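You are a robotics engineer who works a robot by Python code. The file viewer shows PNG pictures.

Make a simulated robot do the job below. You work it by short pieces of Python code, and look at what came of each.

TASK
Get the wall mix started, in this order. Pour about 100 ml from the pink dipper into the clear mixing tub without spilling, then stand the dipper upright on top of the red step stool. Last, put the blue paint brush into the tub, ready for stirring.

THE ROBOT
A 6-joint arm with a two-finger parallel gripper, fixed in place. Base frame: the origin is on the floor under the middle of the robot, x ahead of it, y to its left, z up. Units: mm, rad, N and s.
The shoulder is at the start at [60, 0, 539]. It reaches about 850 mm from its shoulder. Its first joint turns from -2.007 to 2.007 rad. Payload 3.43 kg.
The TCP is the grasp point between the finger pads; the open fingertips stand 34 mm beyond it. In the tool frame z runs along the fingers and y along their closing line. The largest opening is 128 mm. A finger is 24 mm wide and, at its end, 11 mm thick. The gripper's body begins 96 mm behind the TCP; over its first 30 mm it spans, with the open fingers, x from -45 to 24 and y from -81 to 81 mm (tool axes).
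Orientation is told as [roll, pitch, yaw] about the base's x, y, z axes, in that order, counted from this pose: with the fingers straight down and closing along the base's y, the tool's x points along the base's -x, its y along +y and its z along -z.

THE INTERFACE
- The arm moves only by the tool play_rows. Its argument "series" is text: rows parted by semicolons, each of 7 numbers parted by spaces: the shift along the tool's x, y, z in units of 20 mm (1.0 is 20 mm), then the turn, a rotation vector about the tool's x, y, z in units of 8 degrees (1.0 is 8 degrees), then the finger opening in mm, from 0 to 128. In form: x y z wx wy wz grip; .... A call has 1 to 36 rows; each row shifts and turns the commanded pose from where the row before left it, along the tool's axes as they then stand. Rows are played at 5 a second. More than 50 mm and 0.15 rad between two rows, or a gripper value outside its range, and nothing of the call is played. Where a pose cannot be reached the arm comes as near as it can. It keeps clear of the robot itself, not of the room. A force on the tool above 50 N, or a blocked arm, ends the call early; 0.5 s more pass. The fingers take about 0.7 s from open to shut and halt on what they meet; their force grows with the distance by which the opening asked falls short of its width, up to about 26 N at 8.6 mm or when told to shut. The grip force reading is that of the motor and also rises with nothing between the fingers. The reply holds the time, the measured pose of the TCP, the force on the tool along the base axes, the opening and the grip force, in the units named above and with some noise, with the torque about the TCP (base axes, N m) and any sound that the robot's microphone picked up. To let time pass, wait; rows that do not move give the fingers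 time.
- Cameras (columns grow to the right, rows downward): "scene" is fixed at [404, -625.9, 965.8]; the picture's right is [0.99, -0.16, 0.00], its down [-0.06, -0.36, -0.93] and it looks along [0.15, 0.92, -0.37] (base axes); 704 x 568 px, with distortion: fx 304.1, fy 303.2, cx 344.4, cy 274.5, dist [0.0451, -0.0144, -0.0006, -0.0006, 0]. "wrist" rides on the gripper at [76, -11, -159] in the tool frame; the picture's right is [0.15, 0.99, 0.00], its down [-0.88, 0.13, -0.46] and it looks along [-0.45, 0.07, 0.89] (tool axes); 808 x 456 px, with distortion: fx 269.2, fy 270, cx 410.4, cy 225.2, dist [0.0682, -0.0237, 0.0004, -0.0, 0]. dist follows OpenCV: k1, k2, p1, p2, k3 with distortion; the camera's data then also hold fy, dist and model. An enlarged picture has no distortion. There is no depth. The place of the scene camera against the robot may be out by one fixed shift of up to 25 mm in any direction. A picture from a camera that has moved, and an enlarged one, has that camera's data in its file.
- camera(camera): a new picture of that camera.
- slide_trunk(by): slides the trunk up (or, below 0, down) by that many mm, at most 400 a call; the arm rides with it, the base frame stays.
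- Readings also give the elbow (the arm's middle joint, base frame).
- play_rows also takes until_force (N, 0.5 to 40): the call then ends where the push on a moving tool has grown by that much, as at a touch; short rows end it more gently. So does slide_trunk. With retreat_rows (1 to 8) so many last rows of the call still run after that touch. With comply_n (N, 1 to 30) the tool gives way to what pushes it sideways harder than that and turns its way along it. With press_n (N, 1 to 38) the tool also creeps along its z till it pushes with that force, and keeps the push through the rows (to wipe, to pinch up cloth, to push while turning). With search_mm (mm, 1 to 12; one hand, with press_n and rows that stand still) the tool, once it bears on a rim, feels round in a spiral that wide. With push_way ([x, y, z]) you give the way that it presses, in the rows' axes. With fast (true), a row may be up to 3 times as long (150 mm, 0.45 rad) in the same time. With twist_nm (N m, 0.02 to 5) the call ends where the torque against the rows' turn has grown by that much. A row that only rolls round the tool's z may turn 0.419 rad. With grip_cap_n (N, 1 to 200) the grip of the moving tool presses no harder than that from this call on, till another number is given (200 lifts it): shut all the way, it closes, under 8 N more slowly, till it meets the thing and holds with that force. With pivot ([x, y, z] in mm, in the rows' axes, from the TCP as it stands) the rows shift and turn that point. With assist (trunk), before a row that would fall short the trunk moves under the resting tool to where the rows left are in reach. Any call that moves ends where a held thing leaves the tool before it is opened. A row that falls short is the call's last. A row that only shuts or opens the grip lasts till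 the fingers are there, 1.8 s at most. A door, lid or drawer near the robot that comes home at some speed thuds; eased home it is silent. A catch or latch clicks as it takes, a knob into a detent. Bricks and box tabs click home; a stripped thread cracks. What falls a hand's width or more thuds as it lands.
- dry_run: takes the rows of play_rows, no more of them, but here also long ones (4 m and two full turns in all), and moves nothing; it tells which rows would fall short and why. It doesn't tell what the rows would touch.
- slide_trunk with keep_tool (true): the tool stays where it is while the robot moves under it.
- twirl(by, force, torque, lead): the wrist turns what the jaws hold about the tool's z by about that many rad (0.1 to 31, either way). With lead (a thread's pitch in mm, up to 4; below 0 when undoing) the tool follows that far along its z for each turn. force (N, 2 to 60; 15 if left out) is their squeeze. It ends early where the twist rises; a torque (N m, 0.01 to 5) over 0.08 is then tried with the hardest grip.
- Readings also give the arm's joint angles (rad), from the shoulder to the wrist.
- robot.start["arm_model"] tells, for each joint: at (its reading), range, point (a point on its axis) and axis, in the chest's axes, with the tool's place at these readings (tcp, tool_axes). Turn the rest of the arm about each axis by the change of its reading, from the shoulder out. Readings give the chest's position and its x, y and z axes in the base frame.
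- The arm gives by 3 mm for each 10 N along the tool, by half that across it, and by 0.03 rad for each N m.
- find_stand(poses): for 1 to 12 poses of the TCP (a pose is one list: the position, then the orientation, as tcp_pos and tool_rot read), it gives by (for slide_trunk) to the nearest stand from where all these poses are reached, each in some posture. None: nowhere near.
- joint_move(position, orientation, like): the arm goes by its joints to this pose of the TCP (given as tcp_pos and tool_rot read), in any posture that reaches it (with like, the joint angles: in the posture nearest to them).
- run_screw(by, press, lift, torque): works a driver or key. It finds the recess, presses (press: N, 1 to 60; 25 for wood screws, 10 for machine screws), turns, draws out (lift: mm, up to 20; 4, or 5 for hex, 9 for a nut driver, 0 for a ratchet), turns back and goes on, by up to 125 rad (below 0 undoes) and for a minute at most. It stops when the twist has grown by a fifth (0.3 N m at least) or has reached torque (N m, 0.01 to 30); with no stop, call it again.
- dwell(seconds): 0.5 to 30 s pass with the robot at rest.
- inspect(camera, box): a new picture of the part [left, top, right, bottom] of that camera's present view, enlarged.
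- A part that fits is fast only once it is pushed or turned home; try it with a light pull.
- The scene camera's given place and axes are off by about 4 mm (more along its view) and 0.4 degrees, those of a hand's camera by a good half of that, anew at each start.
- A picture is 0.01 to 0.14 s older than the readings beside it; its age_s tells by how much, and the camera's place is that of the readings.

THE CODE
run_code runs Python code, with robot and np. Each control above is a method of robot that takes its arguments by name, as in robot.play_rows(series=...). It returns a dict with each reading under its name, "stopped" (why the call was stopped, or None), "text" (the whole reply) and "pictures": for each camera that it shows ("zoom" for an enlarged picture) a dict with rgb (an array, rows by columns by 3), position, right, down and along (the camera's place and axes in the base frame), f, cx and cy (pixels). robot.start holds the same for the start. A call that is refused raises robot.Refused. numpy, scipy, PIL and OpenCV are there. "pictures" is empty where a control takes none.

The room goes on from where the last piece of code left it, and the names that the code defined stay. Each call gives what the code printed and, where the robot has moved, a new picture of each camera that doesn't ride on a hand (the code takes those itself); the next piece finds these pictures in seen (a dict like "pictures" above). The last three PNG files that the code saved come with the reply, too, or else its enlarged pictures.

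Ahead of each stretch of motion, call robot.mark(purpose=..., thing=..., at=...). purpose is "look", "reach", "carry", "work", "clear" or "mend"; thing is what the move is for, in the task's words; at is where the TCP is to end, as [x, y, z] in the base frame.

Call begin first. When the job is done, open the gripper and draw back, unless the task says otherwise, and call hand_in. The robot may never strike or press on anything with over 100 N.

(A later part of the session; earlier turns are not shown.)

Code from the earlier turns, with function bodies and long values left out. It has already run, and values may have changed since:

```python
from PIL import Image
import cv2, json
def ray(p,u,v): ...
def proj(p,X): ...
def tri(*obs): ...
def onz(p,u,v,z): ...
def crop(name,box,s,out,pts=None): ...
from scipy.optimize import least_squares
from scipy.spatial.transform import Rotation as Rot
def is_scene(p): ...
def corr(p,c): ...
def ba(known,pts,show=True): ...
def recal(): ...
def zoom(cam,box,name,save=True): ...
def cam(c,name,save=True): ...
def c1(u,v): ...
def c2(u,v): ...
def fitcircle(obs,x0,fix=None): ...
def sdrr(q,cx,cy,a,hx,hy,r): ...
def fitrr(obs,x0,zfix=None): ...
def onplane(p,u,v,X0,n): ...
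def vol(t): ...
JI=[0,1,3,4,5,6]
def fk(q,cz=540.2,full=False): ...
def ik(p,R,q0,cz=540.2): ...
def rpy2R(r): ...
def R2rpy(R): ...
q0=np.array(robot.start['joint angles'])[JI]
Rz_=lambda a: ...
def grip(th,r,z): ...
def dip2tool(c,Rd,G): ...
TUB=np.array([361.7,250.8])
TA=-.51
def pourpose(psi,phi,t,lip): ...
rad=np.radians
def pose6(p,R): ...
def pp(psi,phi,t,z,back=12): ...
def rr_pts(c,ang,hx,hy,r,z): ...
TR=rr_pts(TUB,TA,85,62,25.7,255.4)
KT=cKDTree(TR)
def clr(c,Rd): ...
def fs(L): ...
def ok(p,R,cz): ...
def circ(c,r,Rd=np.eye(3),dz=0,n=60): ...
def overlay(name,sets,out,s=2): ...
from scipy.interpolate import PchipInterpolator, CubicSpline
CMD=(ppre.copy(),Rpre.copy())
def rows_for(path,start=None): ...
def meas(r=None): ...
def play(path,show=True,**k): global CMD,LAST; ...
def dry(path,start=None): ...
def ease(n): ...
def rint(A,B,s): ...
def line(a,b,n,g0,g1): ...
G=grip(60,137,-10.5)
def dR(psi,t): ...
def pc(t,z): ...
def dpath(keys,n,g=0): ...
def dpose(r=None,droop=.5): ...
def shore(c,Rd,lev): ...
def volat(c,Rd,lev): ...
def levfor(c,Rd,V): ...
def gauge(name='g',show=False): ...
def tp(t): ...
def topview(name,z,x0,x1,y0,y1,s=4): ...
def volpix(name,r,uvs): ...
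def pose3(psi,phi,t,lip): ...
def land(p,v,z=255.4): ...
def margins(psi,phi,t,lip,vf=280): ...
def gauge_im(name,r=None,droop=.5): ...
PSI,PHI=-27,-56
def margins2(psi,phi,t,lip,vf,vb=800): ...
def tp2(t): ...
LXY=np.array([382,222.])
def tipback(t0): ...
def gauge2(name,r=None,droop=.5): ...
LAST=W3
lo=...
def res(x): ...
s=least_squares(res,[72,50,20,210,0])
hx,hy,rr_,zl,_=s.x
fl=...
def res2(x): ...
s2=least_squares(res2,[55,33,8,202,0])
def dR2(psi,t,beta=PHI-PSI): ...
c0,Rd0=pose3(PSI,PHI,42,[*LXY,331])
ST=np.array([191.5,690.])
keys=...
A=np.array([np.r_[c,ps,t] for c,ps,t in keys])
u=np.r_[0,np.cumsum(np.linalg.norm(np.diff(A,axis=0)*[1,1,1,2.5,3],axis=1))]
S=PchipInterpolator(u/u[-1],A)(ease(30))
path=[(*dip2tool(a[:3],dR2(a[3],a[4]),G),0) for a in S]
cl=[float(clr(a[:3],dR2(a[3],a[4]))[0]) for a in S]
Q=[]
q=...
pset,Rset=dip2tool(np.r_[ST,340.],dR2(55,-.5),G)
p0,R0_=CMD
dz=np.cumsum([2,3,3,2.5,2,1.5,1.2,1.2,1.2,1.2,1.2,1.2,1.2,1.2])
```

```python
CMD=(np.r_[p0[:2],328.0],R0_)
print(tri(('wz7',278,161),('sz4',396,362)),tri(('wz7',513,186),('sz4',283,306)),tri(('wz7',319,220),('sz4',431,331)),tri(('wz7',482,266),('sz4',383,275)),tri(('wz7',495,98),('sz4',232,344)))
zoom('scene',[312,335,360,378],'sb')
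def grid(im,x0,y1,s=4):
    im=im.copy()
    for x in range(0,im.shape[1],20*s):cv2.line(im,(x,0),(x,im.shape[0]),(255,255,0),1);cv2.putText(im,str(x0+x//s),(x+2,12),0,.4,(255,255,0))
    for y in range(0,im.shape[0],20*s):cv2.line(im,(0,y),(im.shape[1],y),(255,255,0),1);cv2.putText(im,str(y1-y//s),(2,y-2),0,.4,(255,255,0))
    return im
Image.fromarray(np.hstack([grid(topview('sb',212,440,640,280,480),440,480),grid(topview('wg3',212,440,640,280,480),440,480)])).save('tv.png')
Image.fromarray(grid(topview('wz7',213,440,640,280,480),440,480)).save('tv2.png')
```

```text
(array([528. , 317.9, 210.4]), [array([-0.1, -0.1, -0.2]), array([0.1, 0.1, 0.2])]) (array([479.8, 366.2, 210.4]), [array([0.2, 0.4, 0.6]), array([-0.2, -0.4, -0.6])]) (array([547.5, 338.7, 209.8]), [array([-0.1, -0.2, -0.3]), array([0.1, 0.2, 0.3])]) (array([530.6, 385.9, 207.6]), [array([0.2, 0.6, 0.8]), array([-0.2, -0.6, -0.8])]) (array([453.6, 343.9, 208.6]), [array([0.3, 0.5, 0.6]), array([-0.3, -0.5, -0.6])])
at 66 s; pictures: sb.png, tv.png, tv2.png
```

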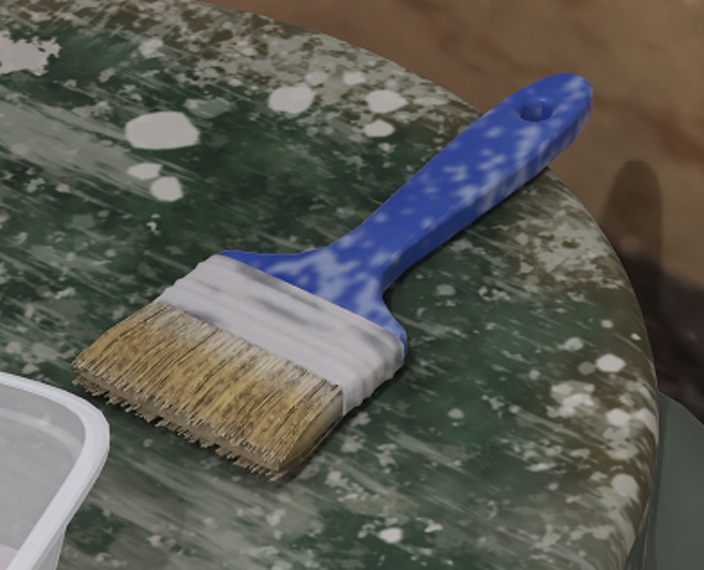

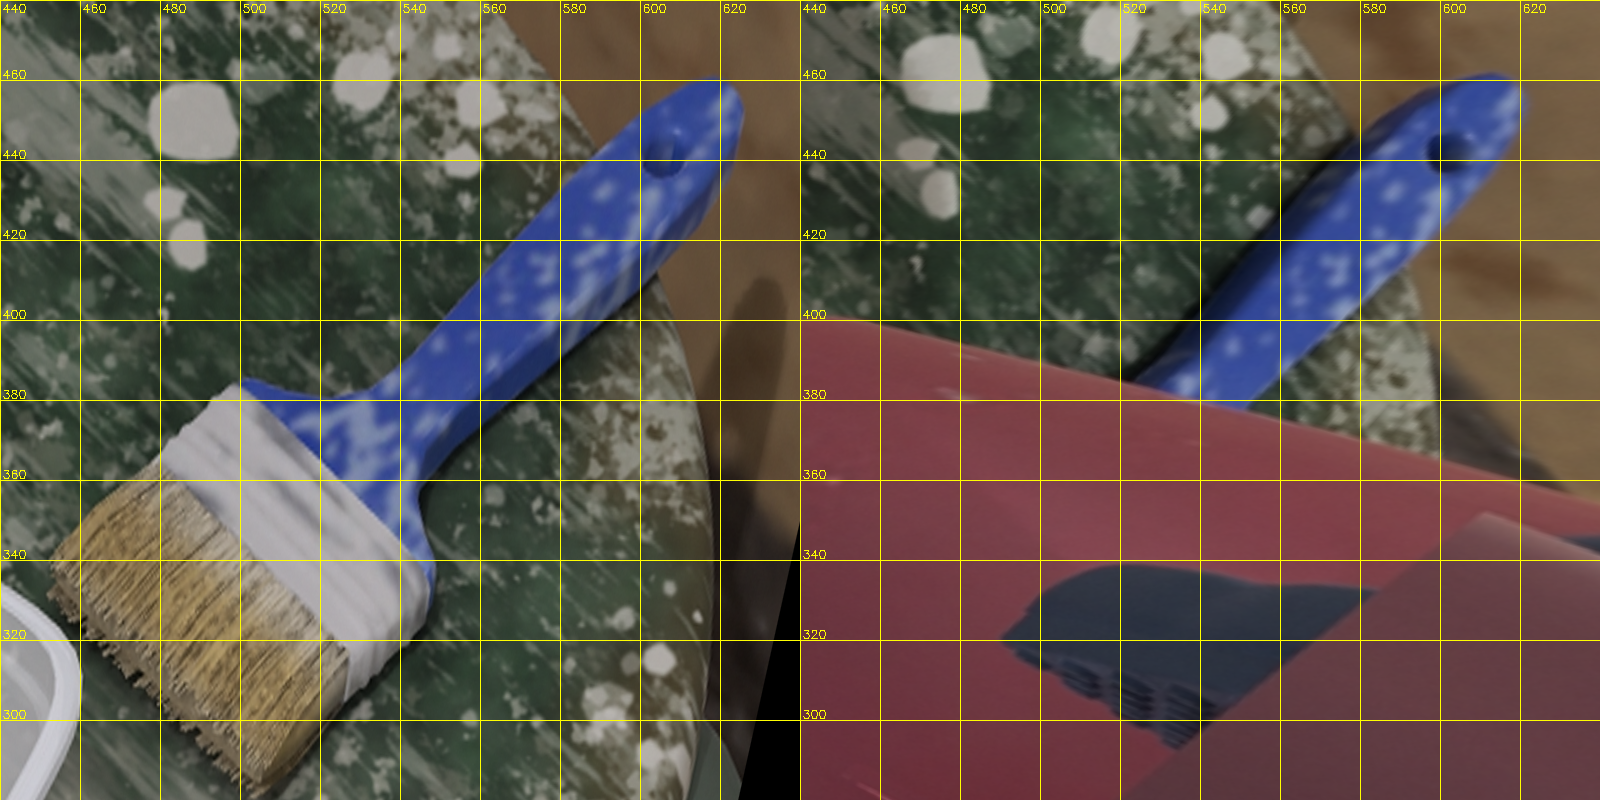

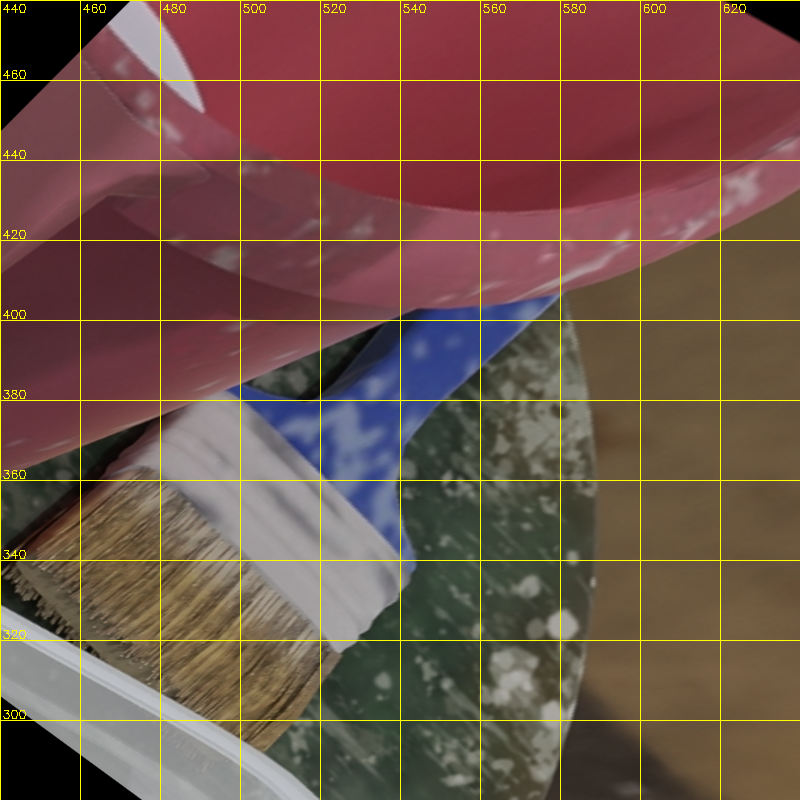

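```python
BA=rad(44.8);bd=np.array([np.cos(BA),np.sin(BA),0]);B0=np.array([479,317.3,200.3])
TH=16
def bgrip(s=106,clear=1.3):
    R=rpy2R([0,-rad(TH),0]);tip=np.array([s,0,clear+12*np.sin(rad(TH))]);return tip-34*R[:,2],R
GB=bgrip();pb,Rb=dip2tool(B0,Rz_(BA),GB);print(pb)
def bplace(yaw,ang=21,x=-57,z=202):
    d=np.array([np.cos(yaw),np.sin(yaw)]);return np.r_[TUB+x*d,z],Rz_(yaw)@Rot.from_euler('y',-rad(ang)).as_matrix()
for cz in (560,600,634):
    q,e=ik(pb,Rb,q0,cz);qh,eh=ik(pb+[0,0,60],Rb,q,cz);print(cz,q.round(2),round(e,1),qh.round(2))
    for yaw in (TA,TA+np.pi):
        q2=qh
        for p,R,_ in line((pb+[0,0,60],Rb),dip2tool(*bplace(yaw),GB),10,0,0):q2,e=ik(p,R,q2,cz)
        print('  ',round(yaw,2),q2.round(2),round(e,1),robot.find_stand(poses=[pose6(p+[0,0,784-cz+dz],R) for dz in(0,70)]+[pose6(pb+[0,0,784-cz],Rb)])['text'])
d55=np.array([np.cos(rad(55)),np.sin(rad(55)),0])
pret=CMD[0]+[0,0,105]-d55*25+[15,-10,0];Rret=rpy2R([0,-rad(52),rad(55)])
qr,e=ik(pret,Rret,np.array(LAST['joint angles'])[JI],784)
SL=170;phov=pb-Rb[:,2]*55+[0,0,SL]
qh,e2=ik(phov,Rb,q0,784);print(qr.round(2),qh.round(2),e,e2)
for s in np.linspace(0,1,9):
    p,R=fk(qr+(qh-qr)*s,784);print(p.round(0),(p+R@[76,-11,-159]).round(0))
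```

```text
[547.56463522 385.3876269  237.59054593]
560 [-0.66  1.21  1.01  0.06  0.65 -0.17] 0.0 [-0.66  1.08  1.05  0.05  0.74 -0.16]
   -0.51 [-1.03  0.78  2.02 -1.18  0.71  2.61] 0.0 by: 0.0
   2.63 [-0.42  0.94  1.62  0.58  1.08 -2.62] 0.0 by: 0.0
600 [-0.66  1.31  0.94  0.06  0.61 -0.17] 0.0 [-0.66  1.16  1.03  0.06  0.68 -0.17]
   -0.51 [-1.03  0.9   1.98 -1.26  0.68  2.72] 0.0 by: -100.0
   2.63 [-0.42  1.05  1.57  0.6   1.03 -2.65] 0.0 by: -100.0
634 [-0.66  1.41  0.86  0.06  0.6  -0.17] 0.0 [-0.66  1.24  0.99  0.06  0.64 -0.17]
   -0.51 [-1.03  1.01  1.92 -1.33  0.67  2.8 ] 0.0 by: -100.0
   2.63 [-0.42  1.15  1.51  0.61  1.   -2.68] 0.0 by: -100.0
[-1.72  1.15  1.76  0.93 -0.75 -0.24] [-0.65  1.15  1.13  0.06  0.59 -0.18] 2.948905861761085e-13 2.1533693476537986e-13
[114. 547. 433.] [ 24. 400. 471.]
[150. 568. 426.] [ 64. 423. 478.]
[193. 581. 424.] [113. 437. 487.]
[244. 582. 426.] [168. 441. 499.]
[300. 570. 429.] [227. 434. 514.]
[360. 545. 434.] [289. 415. 530.]
[422. 504. 441.] [350. 383. 548.]
[482. 447. 449.] [409. 339. 569.]
[537. 375. 460.] [462. 285. 592.]
at 66 s; pictures: scene
```

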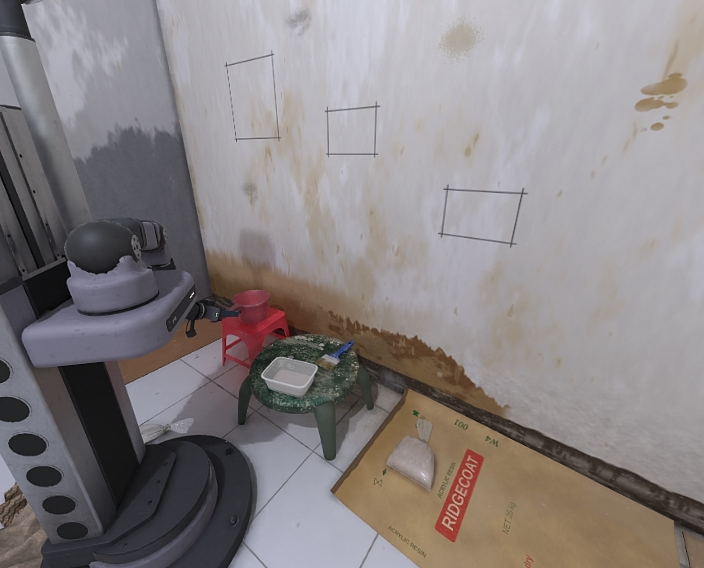

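```python
robot.mark(purpose="clear",thing="pink dipper",at=[float(x) for x in pret])
p0,R0_=CMD
path=[(p0,R0_,g) for g in (24,34,44)]+[(p0+(pret-p0)*[s*s,s*s,s],rint(R0_,Rret,s),50) for s in ease(8)]
r=play(path)
zoom('scene',[205,270,305,370],'s7')
SL=180;phov=pb-Rb[:,2]*50+[0,0,SL]
qh,e2=ik(phov,Rb,q0,784)
if r['stopped'] is None and r['gripper_width']>45:
    robot.mark(purpose="reach",thing="blue paint brush",at=[float(x) for x in pb])
    r=robot.joint_move(position=[float(x) for x in phov],orientation=[float(x) for x in R2rpy(Rb)],like=[float(x) for x in np.insert(qh,2,0)]);print(r['text']);LAST=r;CMD=(phov,Rb)
    if r['stopped'] is None and np.linalg.norm(meas()[0]-phov)<8:
        r=robot.slide_trunk(by=-SL);print(r['text']);LAST=r;CMD=(phov-[0,0,SL],Rb);print(CMD[0])
cam('wrist','w6');zoom('wrist',[300,60,520,270],'wb')
```

```text
clock: 69.8
tcp_pos: [114.2, 547.1, 434.1]
tool_rot: [-0.003, -0.909, 0.963]
contact_force: [0.1, 0.3, -0.3]
ft_torque: [-0.01, -0.02, 0.01]
gripper_width: 50.2
grasp_force: 0.0
joint angles: [-1.724, 1.147, 0.0, 1.756, 0.929, -0.75, -0.243]
elbow: [15.8, 281.6, 875.2]
joints allow a turn about the tool's z of: [3.142, -2.793]
trunk travel left (down, up): [-464.0, 526.0]
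chest position: [-0.4, 0.6, 783.7]
chest axes: [[1.0, 0.0, 0.0], [0.0, 1.0, 0.0], [0.0, 0.0, 1.0]] 
 err [ 0.5 -0.2  1.1] [ 0.01 -0.13  0.04]
clock: 72.8
tcp_pos: [537.0, 374.5, 465.8]
tool_rot: [0.001, -0.28, 0.781]
contact_force: [0.9, -0.5, 0.7]
ft_torque: [-0.03, -0.03, -0.02]
gripper_width: 50.2
grasp_force: 0.0
joint angles: [-0.649, 1.141, 0.0, 1.131, 0.07, 0.592, -0.185]
elbow: [284.0, 170.7, 875.3]
trunk travel left (down, up): [-464.0, 526.0]
chest position: [-0.4, 0.6, 783.7]
chest axes: [[1.0, -0.0001, 0.0], [0.0001, 1.0, 0.0], [0.0, 0.0, 1.0]]
clock: 75.4
tcp_pos: [537.5, 376.3, 285.1]
tool_rot: [0.001, -0.28, 0.781]
contact_force: [-0.8, -0.7, 0.6]
ft_torque: [0.0, 0.04, 0.02]
gripper_width: 50.2
grasp_force: 0.1
joint angles: [-0.651, 1.141, 0.0, 1.127, 0.068, 0.593, -0.183]
elbow: [289.7, 172.4, 694.1]
trunk travel left (down, up): [-284.0, 706.0]
chest position: [-0.8, 0.6, 602.8]
chest axes: [[1.0, 0.0, 0.0], [0.0, 1.0, 0.0], [0.0, 0.0, 1.0]]
[537.78542514 375.67645138 285.65363073]
at 75 s; pictures: scene, s7.png, w6.png, wb.png
```

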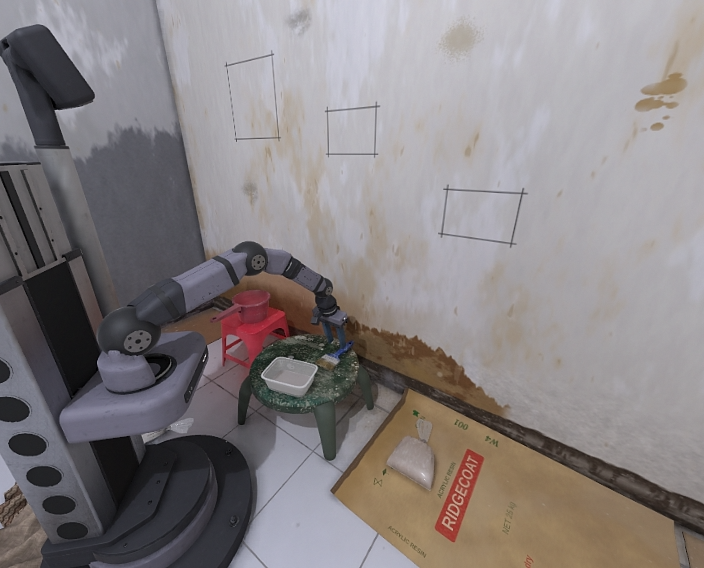

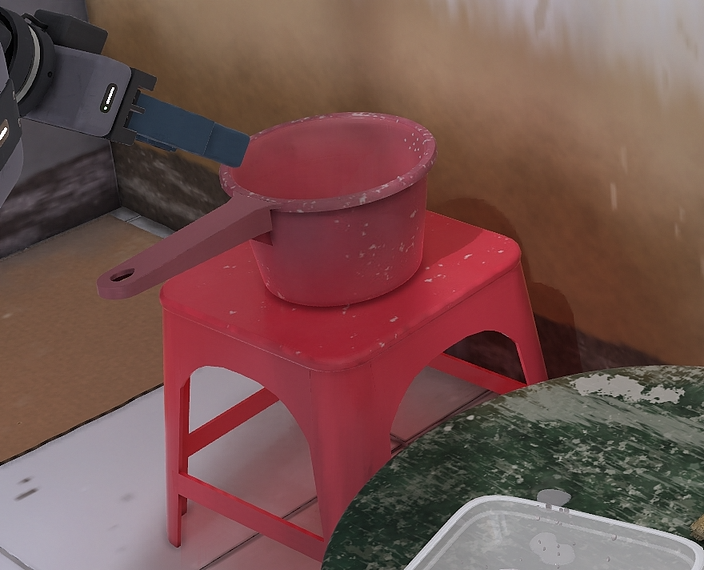

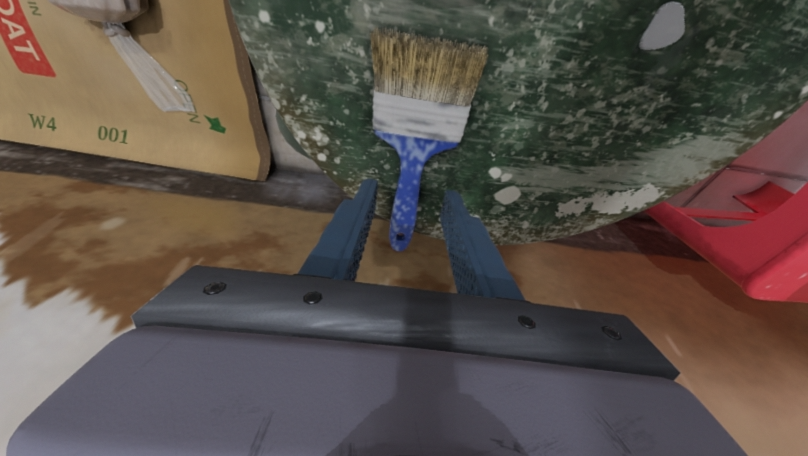

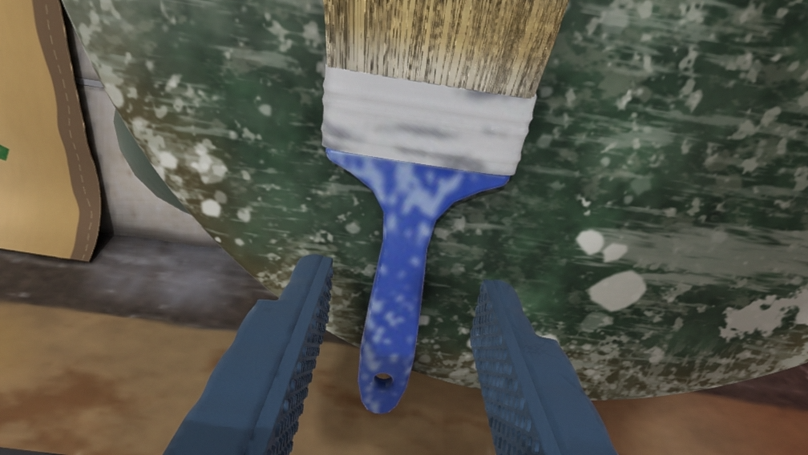

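```python
print(tri(('wb',617,291),('sz4',284,203),('wg3',1397/2,223/2)),tri(('wb',591,242),('sz4',287,238)),tri(('wb',383,382),('sz4',514,189)))
for u,v in [(384,220),(434,226),(375,275),(425,281),(361,350),(417,356),(378,413),(326,66),(536,97)]:
    print((Rz_(BA).T@(onz('wb',u,v,210.4)-B0)).round(1))
for u,v in [(371,30),(488,47),(430,38)]:print((Rz_(BA).T@(onz('w6',u,v,206)-B0)).round(1))
```

```text
(array([489.7, 466.1, 199.8]), [array([-0.3,  0.2,  0.1]), array([ 0.1, -0.2, -0.3]), array([ 0.1, -0. ,  0.1])]) (array([488.2, 435. , 200.7]), [array([-0., -0., -0.]), array([0., 0., 0.])]) (array([606. , 443.8, 210.4]), [array([0.4, 0.3, 0.5]), array([-0.4, -0.3, -0.5])])
[ 87.7 -10.   10.1]
[87.1 10.  10.1]
[114.5 -10.6  10.1]
[114.   10.8  10.1]
[158.7 -12.5  10.1]
[157.8  14.3  10.1]
[201.9   0.5  10.1]
[ 33.9 -35.7  10.1]
[32.9 35.2 10.1]
[ -0.1 -39.8   5.7]
[-2.3 36.4  5.7]
[-1.7 -1.9  5.7]
at 75 s; pictures: none, as the robot has not moved
```

```python
r=play(line(CMD,(pb,Rb),7,50,38)+[(pb,Rb,g) for g in (29,19,8,0)])
BRM=meas()
zoom('wrist',[300,60,520,270],'wb1');zoom('scene',[295,315,365,385],'sb1')
```

```text
clock: 78.2
tcp_pos: [547.6, 385.7, 237.6]
tool_rot: [0.004, -0.275, 0.782]
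contact_force: [-0.8, 0.1, 0.0]
mean force: [-0.22, 0.06, -0.18]
ft_torque: [0.03, 0.02, 0.02]
gripper_width: 21.2
grasp_force: 26.0
joint angles: [-0.654, 1.323, 0.0, 0.929, 0.065, 0.616, -0.176]
elbow: [294.7, 182.2, 641.6]
joints allow a turn about the tool's z of: [3.142, -2.793]
trunk travel left (down, up): [-284.0, 706.0]
chest position: [-0.8, 0.6, 602.7]
chest axes: [[1.0, 0.0, 0.0], [0.0, 1.0, 0.0], [0.0, 0.0, 1.0]] 
 err [0.  0.3 0. ] [-0.02  0.33  0.07]
at 78 s; pictures: scene, wb1.png, sb1.png
```

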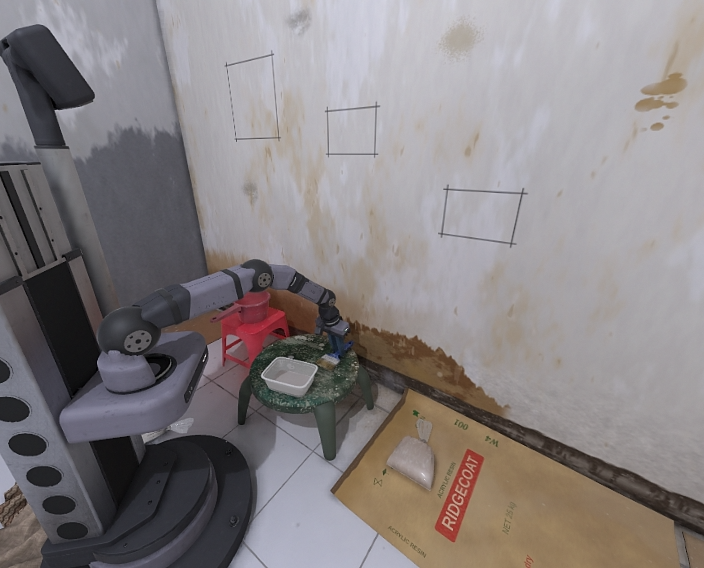

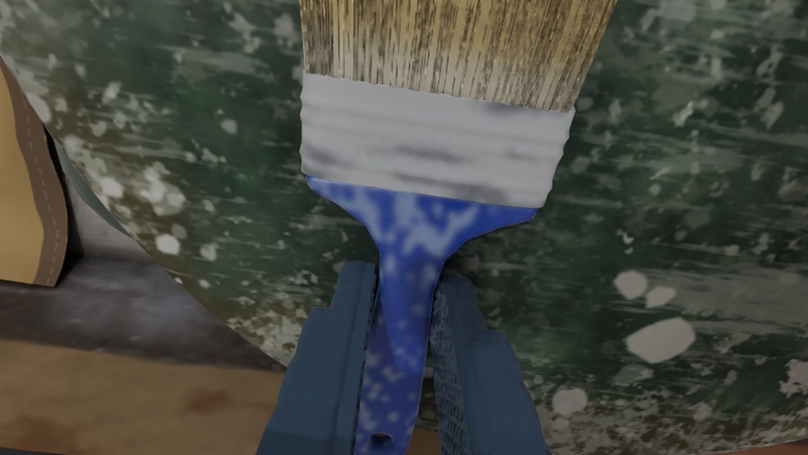

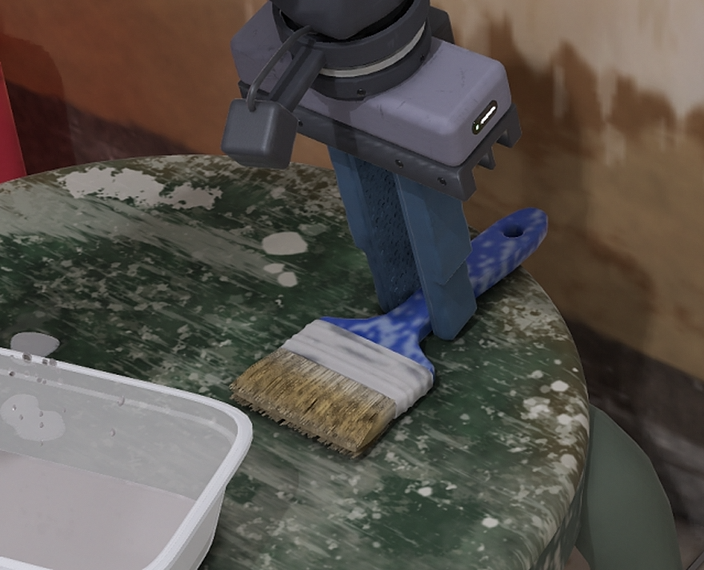

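```python
pfin,Rfin=dip2tool(*bplace(TA,x=-55),GB)
robot.mark(purpose="carry",thing="blue paint brush into the clear mixing tub",at=[float(x) for x in pfin])
cam('wrist','w7',False)
r=play(line(CMD,(pb+[-4,-4,40],Rb),5,0,0))
zoom('wrist',[300,60,520,270],'wb2');zoom('scene',[295,305,365,385],'sb2')
```

```text
clock: 79.5
tcp_pos: [543.1, 380.6, 277.4]
tool_rot: [0.004, -0.277, 0.782]
contact_force: [0.3, 0.3, -0.6]
ft_torque: [0.01, -0.03, 0.01]
gripper_width: 21.2
grasp_force: 25.7
joint angles: [-0.653, 1.19, 0.0, 1.056, 0.065, 0.623, -0.178]
elbow: [292.9, 176.4, 683.9]
joints allow a turn about the tool's z of: [3.142, -2.793]
trunk travel left (down, up): [-284.0, 706.0]
chest position: [-0.8, 0.6, 602.7]
chest axes: [[1.0, 0.0, 0.0], [0.0, 1.0, 0.0], [0.0, 0.0, 1.0]] 
 err [-0.5 -0.8 -0.2] [0.07 0.25 0.07]
at 80 s; pictures: scene, wb2.png, sb2.png
```

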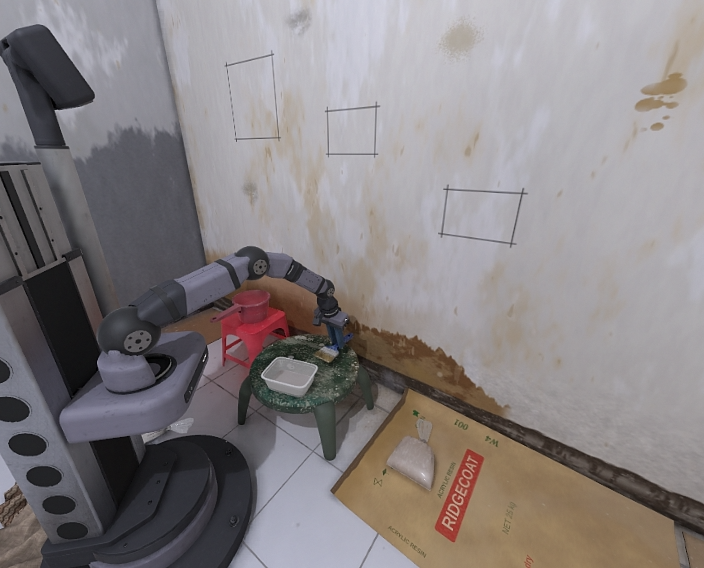

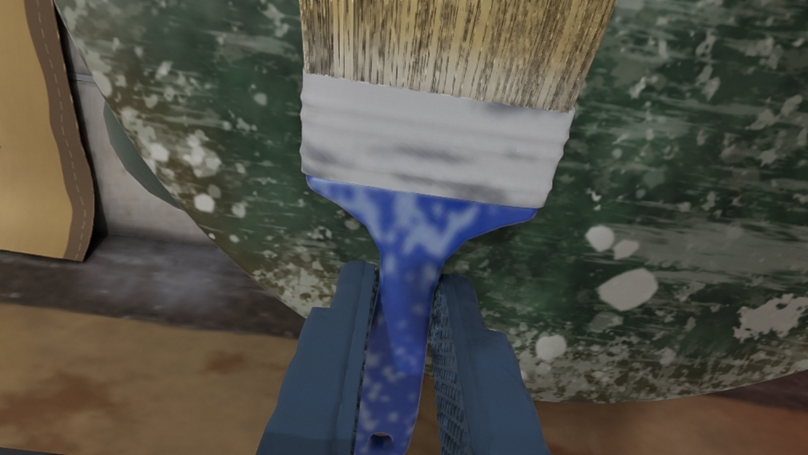

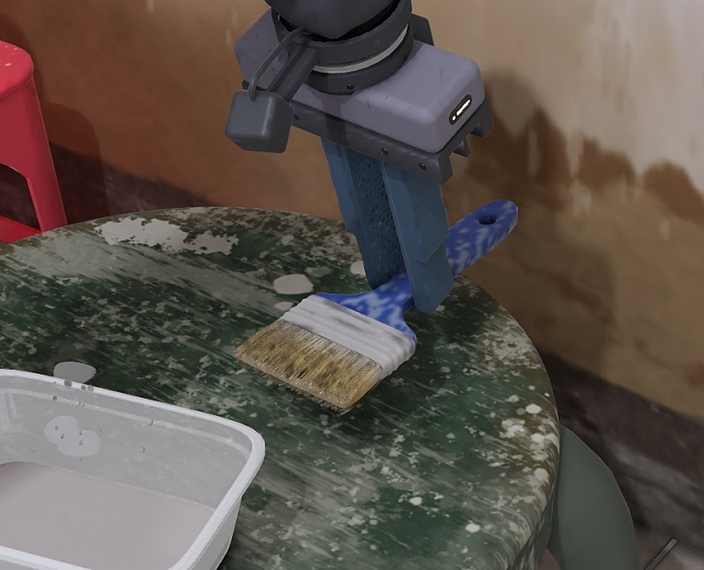

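```python
def bR(y,a):return Rz_(rad(y))@Rot.from_euler('y',-rad(a)).as_matrix()
cf,Rf=bplace(TA,21.7,-55,202.5)
keys=[(B0+[-4,-4,40],44.8,0),(np.array([455,305,272.]),37,3),(np.array([385,285,283.]),5,14),(np.array([326,272,263.]),-25,21),(cf+[0,0,20],np.degrees(TA),21.7)]
A=np.array([np.r_[c,ps,t] for c,ps,t in keys]);u=np.r_[0,np.cumsum(np.linalg.norm(np.diff(A,axis=0)*[1,1,1,2.5,2.5],axis=1))]
S=PchipInterpolator(u/u[-1],A)(ease(22));path=[(*dip2tool(a[:3],bR(a[3],a[4]),GB),0) for a in S]
BP=np.array([[s,l,0] for s in np.linspace(-2,65,18) for l in np.linspace(-39,39,20)]+[[s,l,0] for s in np.linspace(65,202,35) for l in(-13,0,13)])
cl=[round(float(KT.query(BP@bR(a[3],a[4]).T+a[:3])[0].min())) for a in S];print(cl)
q=np.array(LAST['joint angles'])[JI];Q=[]
for p,R,_ in path:q,e=ik(p,R,q,603);Q.append(q)
print(np.round(Q[::4],2),np.abs(np.diff(Q,axis=0)).max(0).round(2))
pfin,Rfin=dip2tool(cf,Rf,GB)
if 'every row' in dry(path+[(pfin,Rfin,0)])['text'] and min(cl)>12:
    r=play(path)
    cam('wrist','w8',False);zoom('scene',[255,325,335,405],'sb3',False)
    GBM=(Rz_(BA).T@(BRM[0]-B0),Rz_(BA).T@BRM[1])
    def bpose():
        p,R=meas();Rd=R@GBM[1].T;return p-Rd@GBM[0],Rd
    print(bpose()[0]);overlay('w8',[TR],'o.png');overlay('sb3',[TR],'o2.png')
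```

```text
[47, 43, 38, 34, 29, 24, 21, 24, 25, 27, 27, 27, 24, 22, 22, 23, 23, 23, 23, 23, 23, 21]
[[-0.65  1.18  1.06  0.06  0.62 -0.17]
 [-0.66  1.01  1.31  0.    0.5  -0.01]
 [-0.7   0.8   1.72 -0.65  0.26  0.97]
 [-0.86  0.68  2.01 -1.37  0.48  2.23]
 [-1.    0.72  2.05 -1.23  0.69  2.55]
 [-1.04  0.84  2.   -1.23  0.7   2.68]] [0.05 0.06 0.11 0.35 0.08 0.47]
DRY every row is in reach
clock: 84.2
tcp_pos: [381.5, 240.8, 294.6]
tool_rot: [-0.001, -0.657, -0.507]
contact_force: [0.0, -0.4, -0.2]
ft_torque: [-0.01, -0.01, 0.0]
gripper_width: 21.2
grasp_force: 25.2
joint angles: [-1.037, 0.85, 0.0, 2.005, -1.244, 0.7, 2.69]
elbow: [184.3, 211.3, 771.4]
joints allow a turn about the tool's z of: [0.349, -5.585]
trunk travel left (down, up): [-284.0, 706.0]
chest position: [-0.8, 0.6, 602.7]
chest axes: [[1.0, 0.0, 0.0], [0.0, 1.0, 0.0], [0.0, 0.0, 1.0]] 
 err [1.5 0.2 1.7] [-0.01  0.07  0.14]
[314.95726407 277.48995583 223.87715054]
at 84 s; pictures: scene, o.png, o2.png
```

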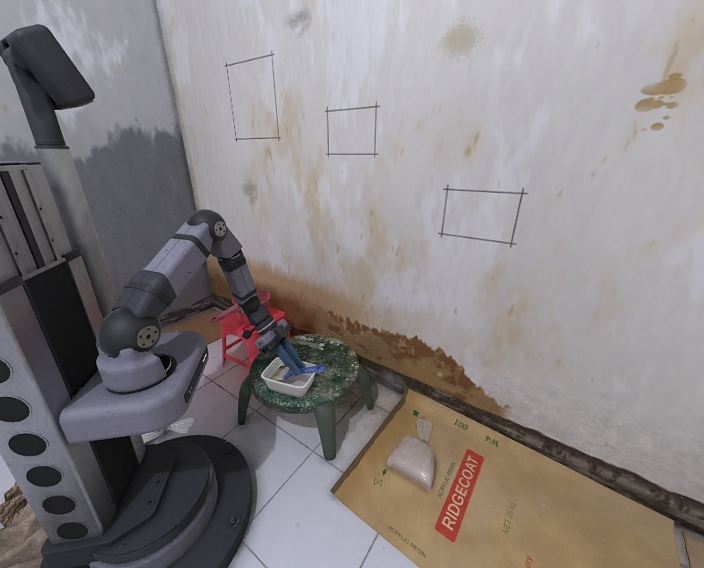

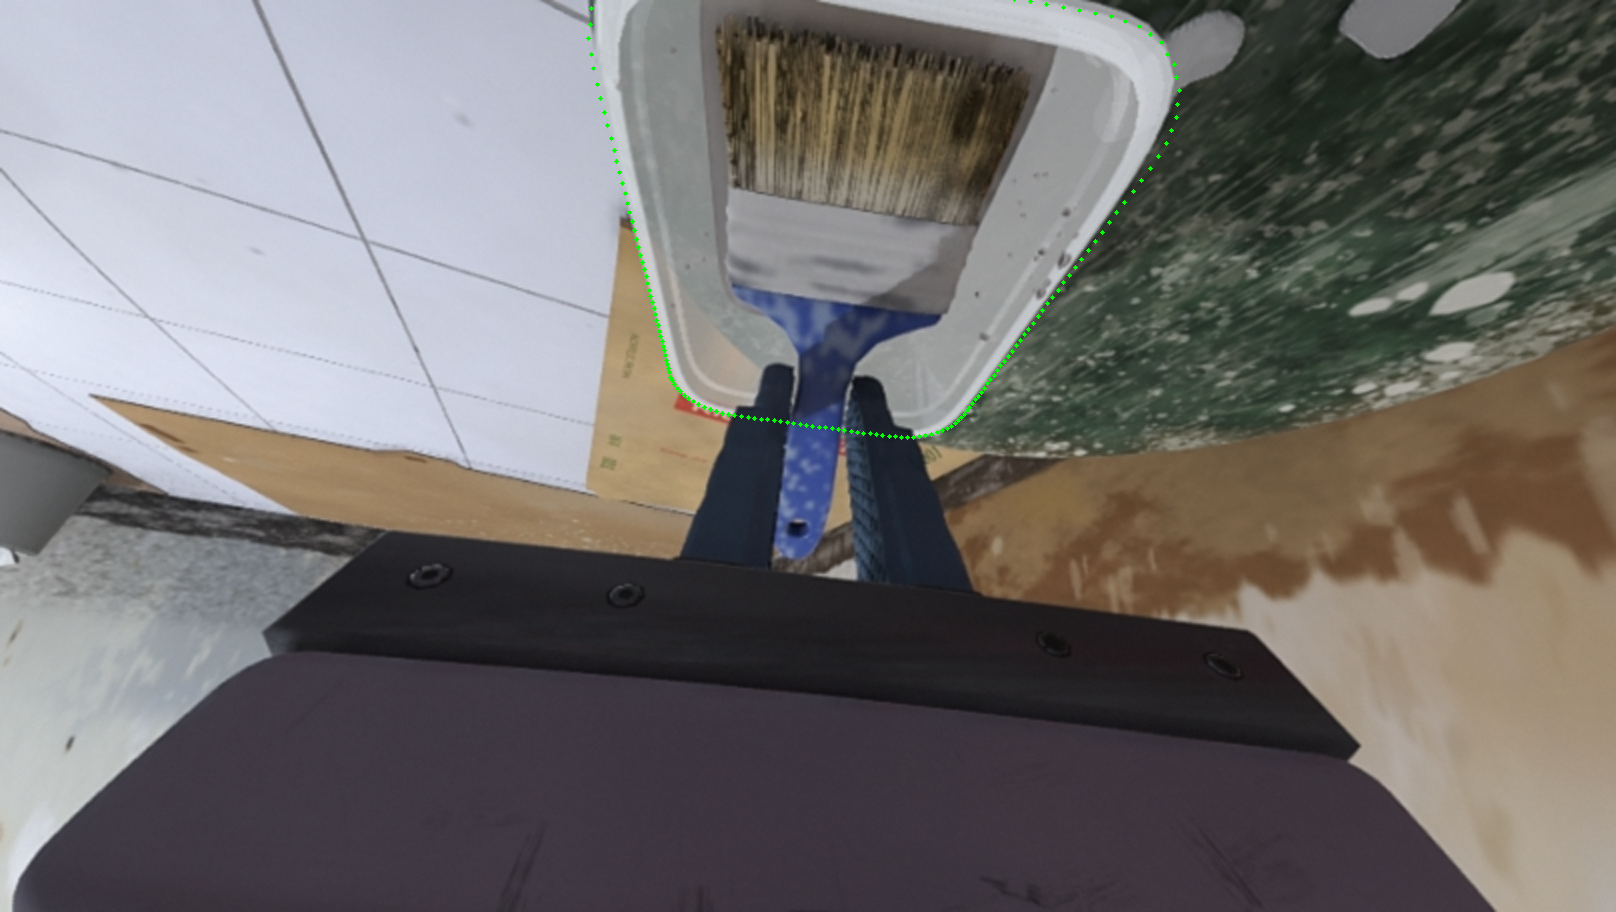

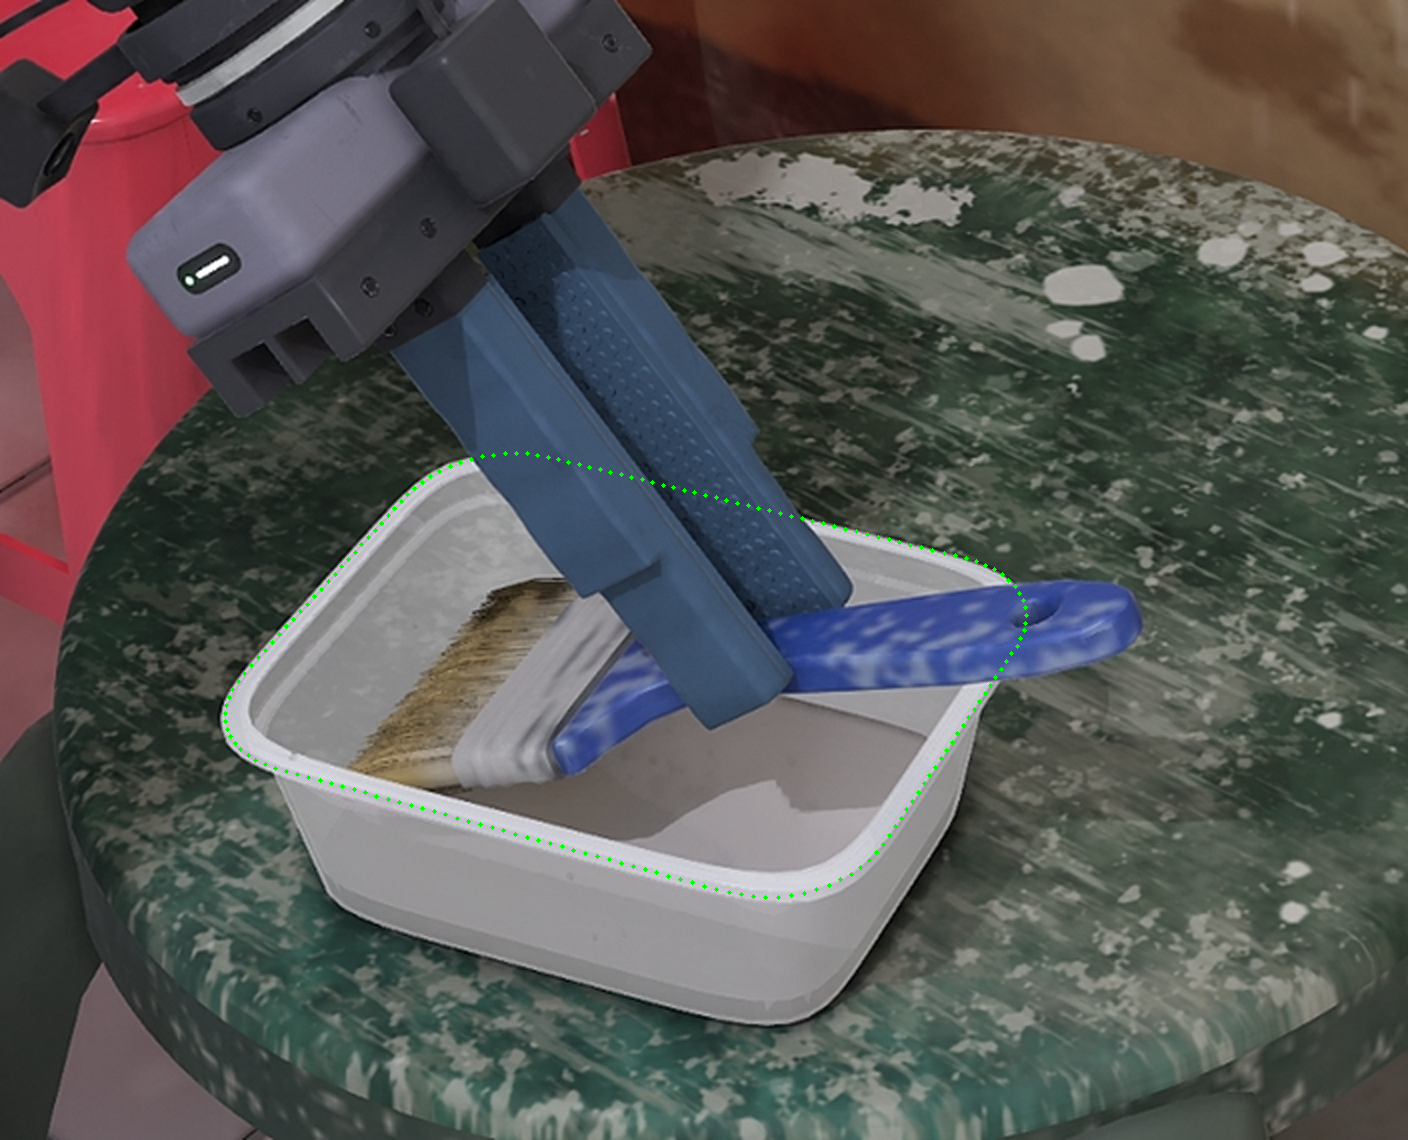

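```python
p0,R0_=CMD
r=play([(p0-[0,0,d],R0_,0) for d in np.cumsum([2,3.5,4,3.5,2.5,2,1.3,1,.7])],until_force=2.2)
c,Rd=bpose();td=np.array([np.cos(TA),np.sin(TA),0]);s=(80.3-(c-np.r_[TUB,0])@td)/(Rd[:,0]@td);print(c,s,(c+s*Rd[:,0]))
zoom('scene',[255,335,335,405],'sb4');cam('wrist','w9')
```

```text
clock: 86.3
tcp_pos: [381.2, 239.6, 272.7]
tool_rot: [0.0, -0.658, -0.505]
contact_force: [0.3, -0.3, -0.1]
ft_torque: [-0.02, 0.01, -0.06]
gripper_width: 21.2
grasp_force: 25.1
joint angles: [-1.035, 0.918, 0.0, 1.974, -1.288, 0.689, 2.744]
elbow: [190.1, 220.1, 754.6]
joints allow a turn about the tool's z of: [0.175, -5.76]
trunk travel left (down, up): [-284.0, 706.0]
chest position: [-0.8, 0.6, 602.7]
chest axes: [[1.0, 0.0, 0.0], [0.0, 1.0, 0.0], [0.0, 0.0, 1.0]] 
 err [ 1.2 -1.   0.3] [-0.   -0.    0.29]
[314.65070954 276.13088862 201.90101614] 144.17481754825184 [431.6045214  211.28317898 255.78012584]
at 86 s; pictures: scene, sb4.png, w9.png
```

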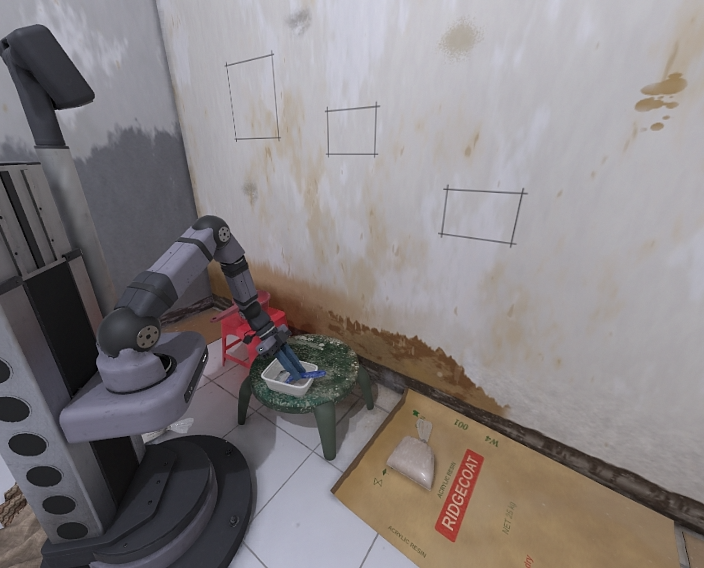

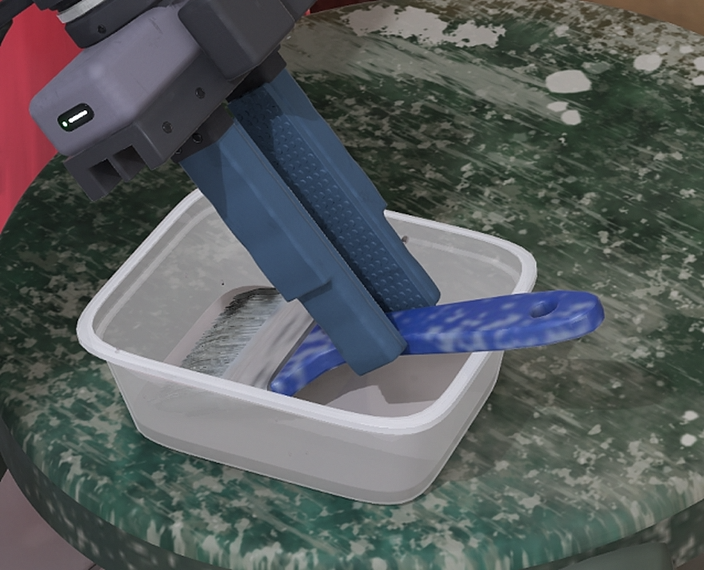

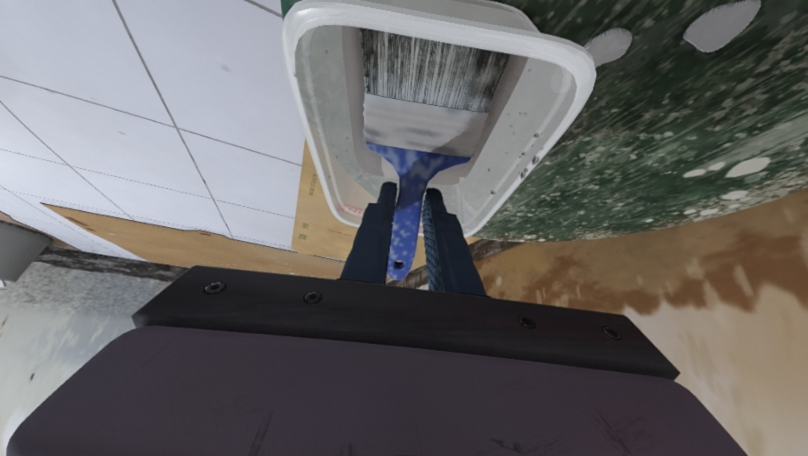

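```python
p0,R0_=CMD;pend=p0+[0,0,120]-25*td
path=[(p0,R0_,g) for g in (17,27,38)]+[(p0+(pend-p0)*s,R0_,45+83*max(0,(s-.35)/.65)) for s in ease(9)]
if 'every row' in dry(path)['text']:
    robot.mark(purpose="clear",thing="blue paint brush",at=[float(x) for x in pend])
    r=play(path)
zoom('scene',[200,270,380,430],'f1');zoom('scene',[255,335,335,405],'f2');cam('wrist','f3')
```

```text
DRY every row is in reach
clock: 89.6
tcp_pos: [359.1, 252.9, 393.0]
tool_rot: [-0.001, -0.659, -0.505]
contact_force: [0.3, -0.4, -0.3]
ft_torque: [-0.02, -0.01, 0.01]
gripper_width: 128.0
grasp_force: 0.0
joint angles: [-1.103, 0.555, 0.0, 2.072, -0.983, 0.827, 2.41]
elbow: [146.0, 162.1, 838.9]
joints allow a turn about the tool's z of: [0.524, -5.411]
trunk travel left (down, up): [-284.0, 706.0]
chest position: [-0.8, 0.6, 602.7]
chest axes: [[1.0, 0.0, 0.0], [0.0, 1.0, 0.0], [0.0, 0.0, 1.0]] 
 err [0.9 0.1 0.6] [-0.07 -0.03  0.25]
at 90 s; pictures: scene, f1.png, f2.png, f3.png
```

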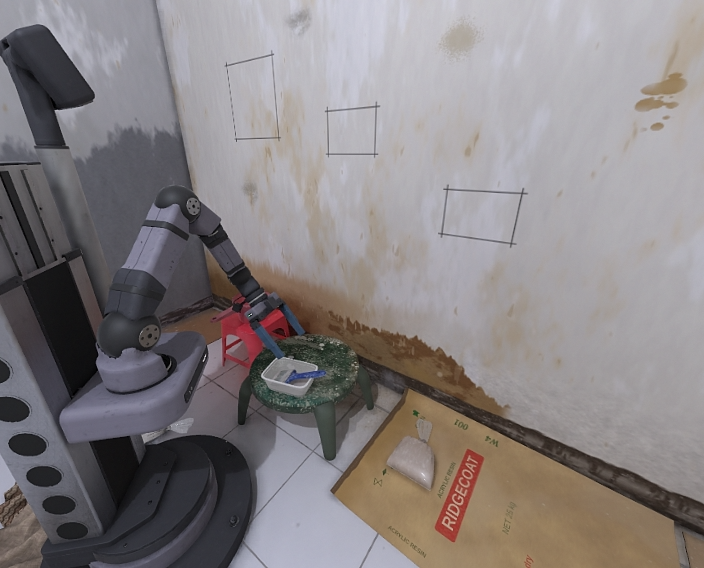

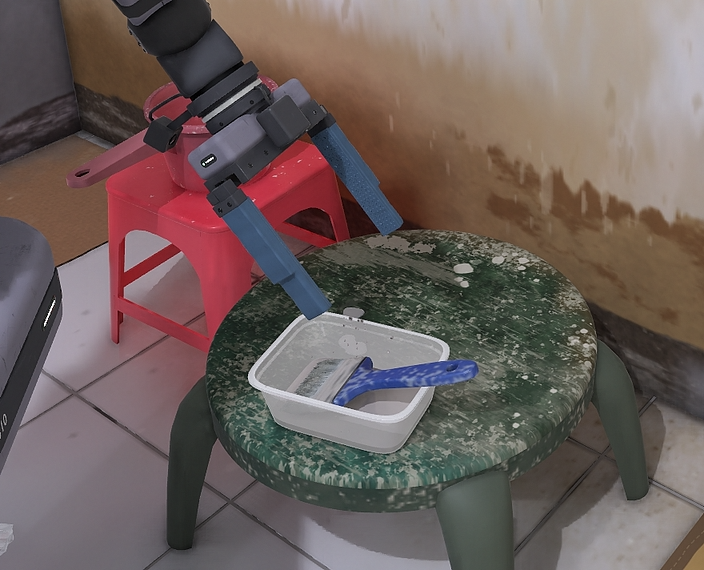

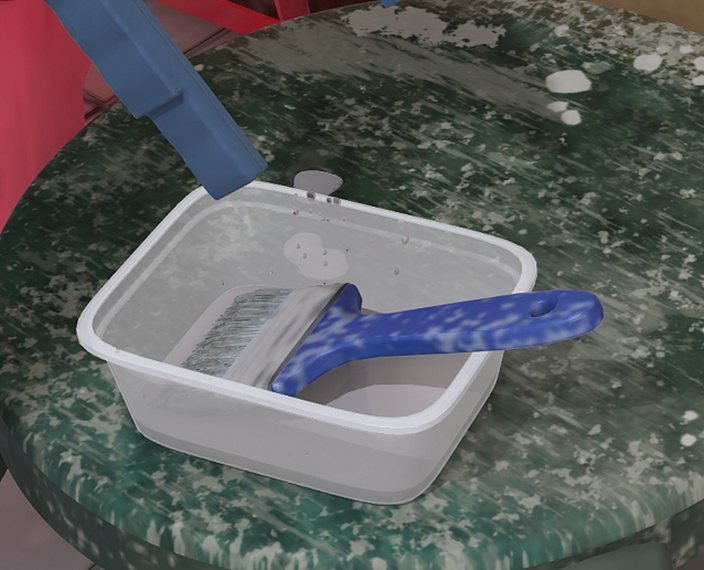

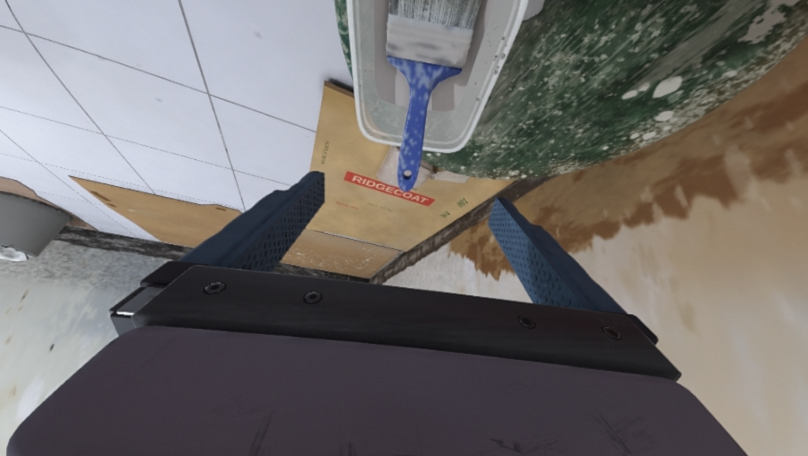

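Request:
hand_in()

```text
Handed in.
```

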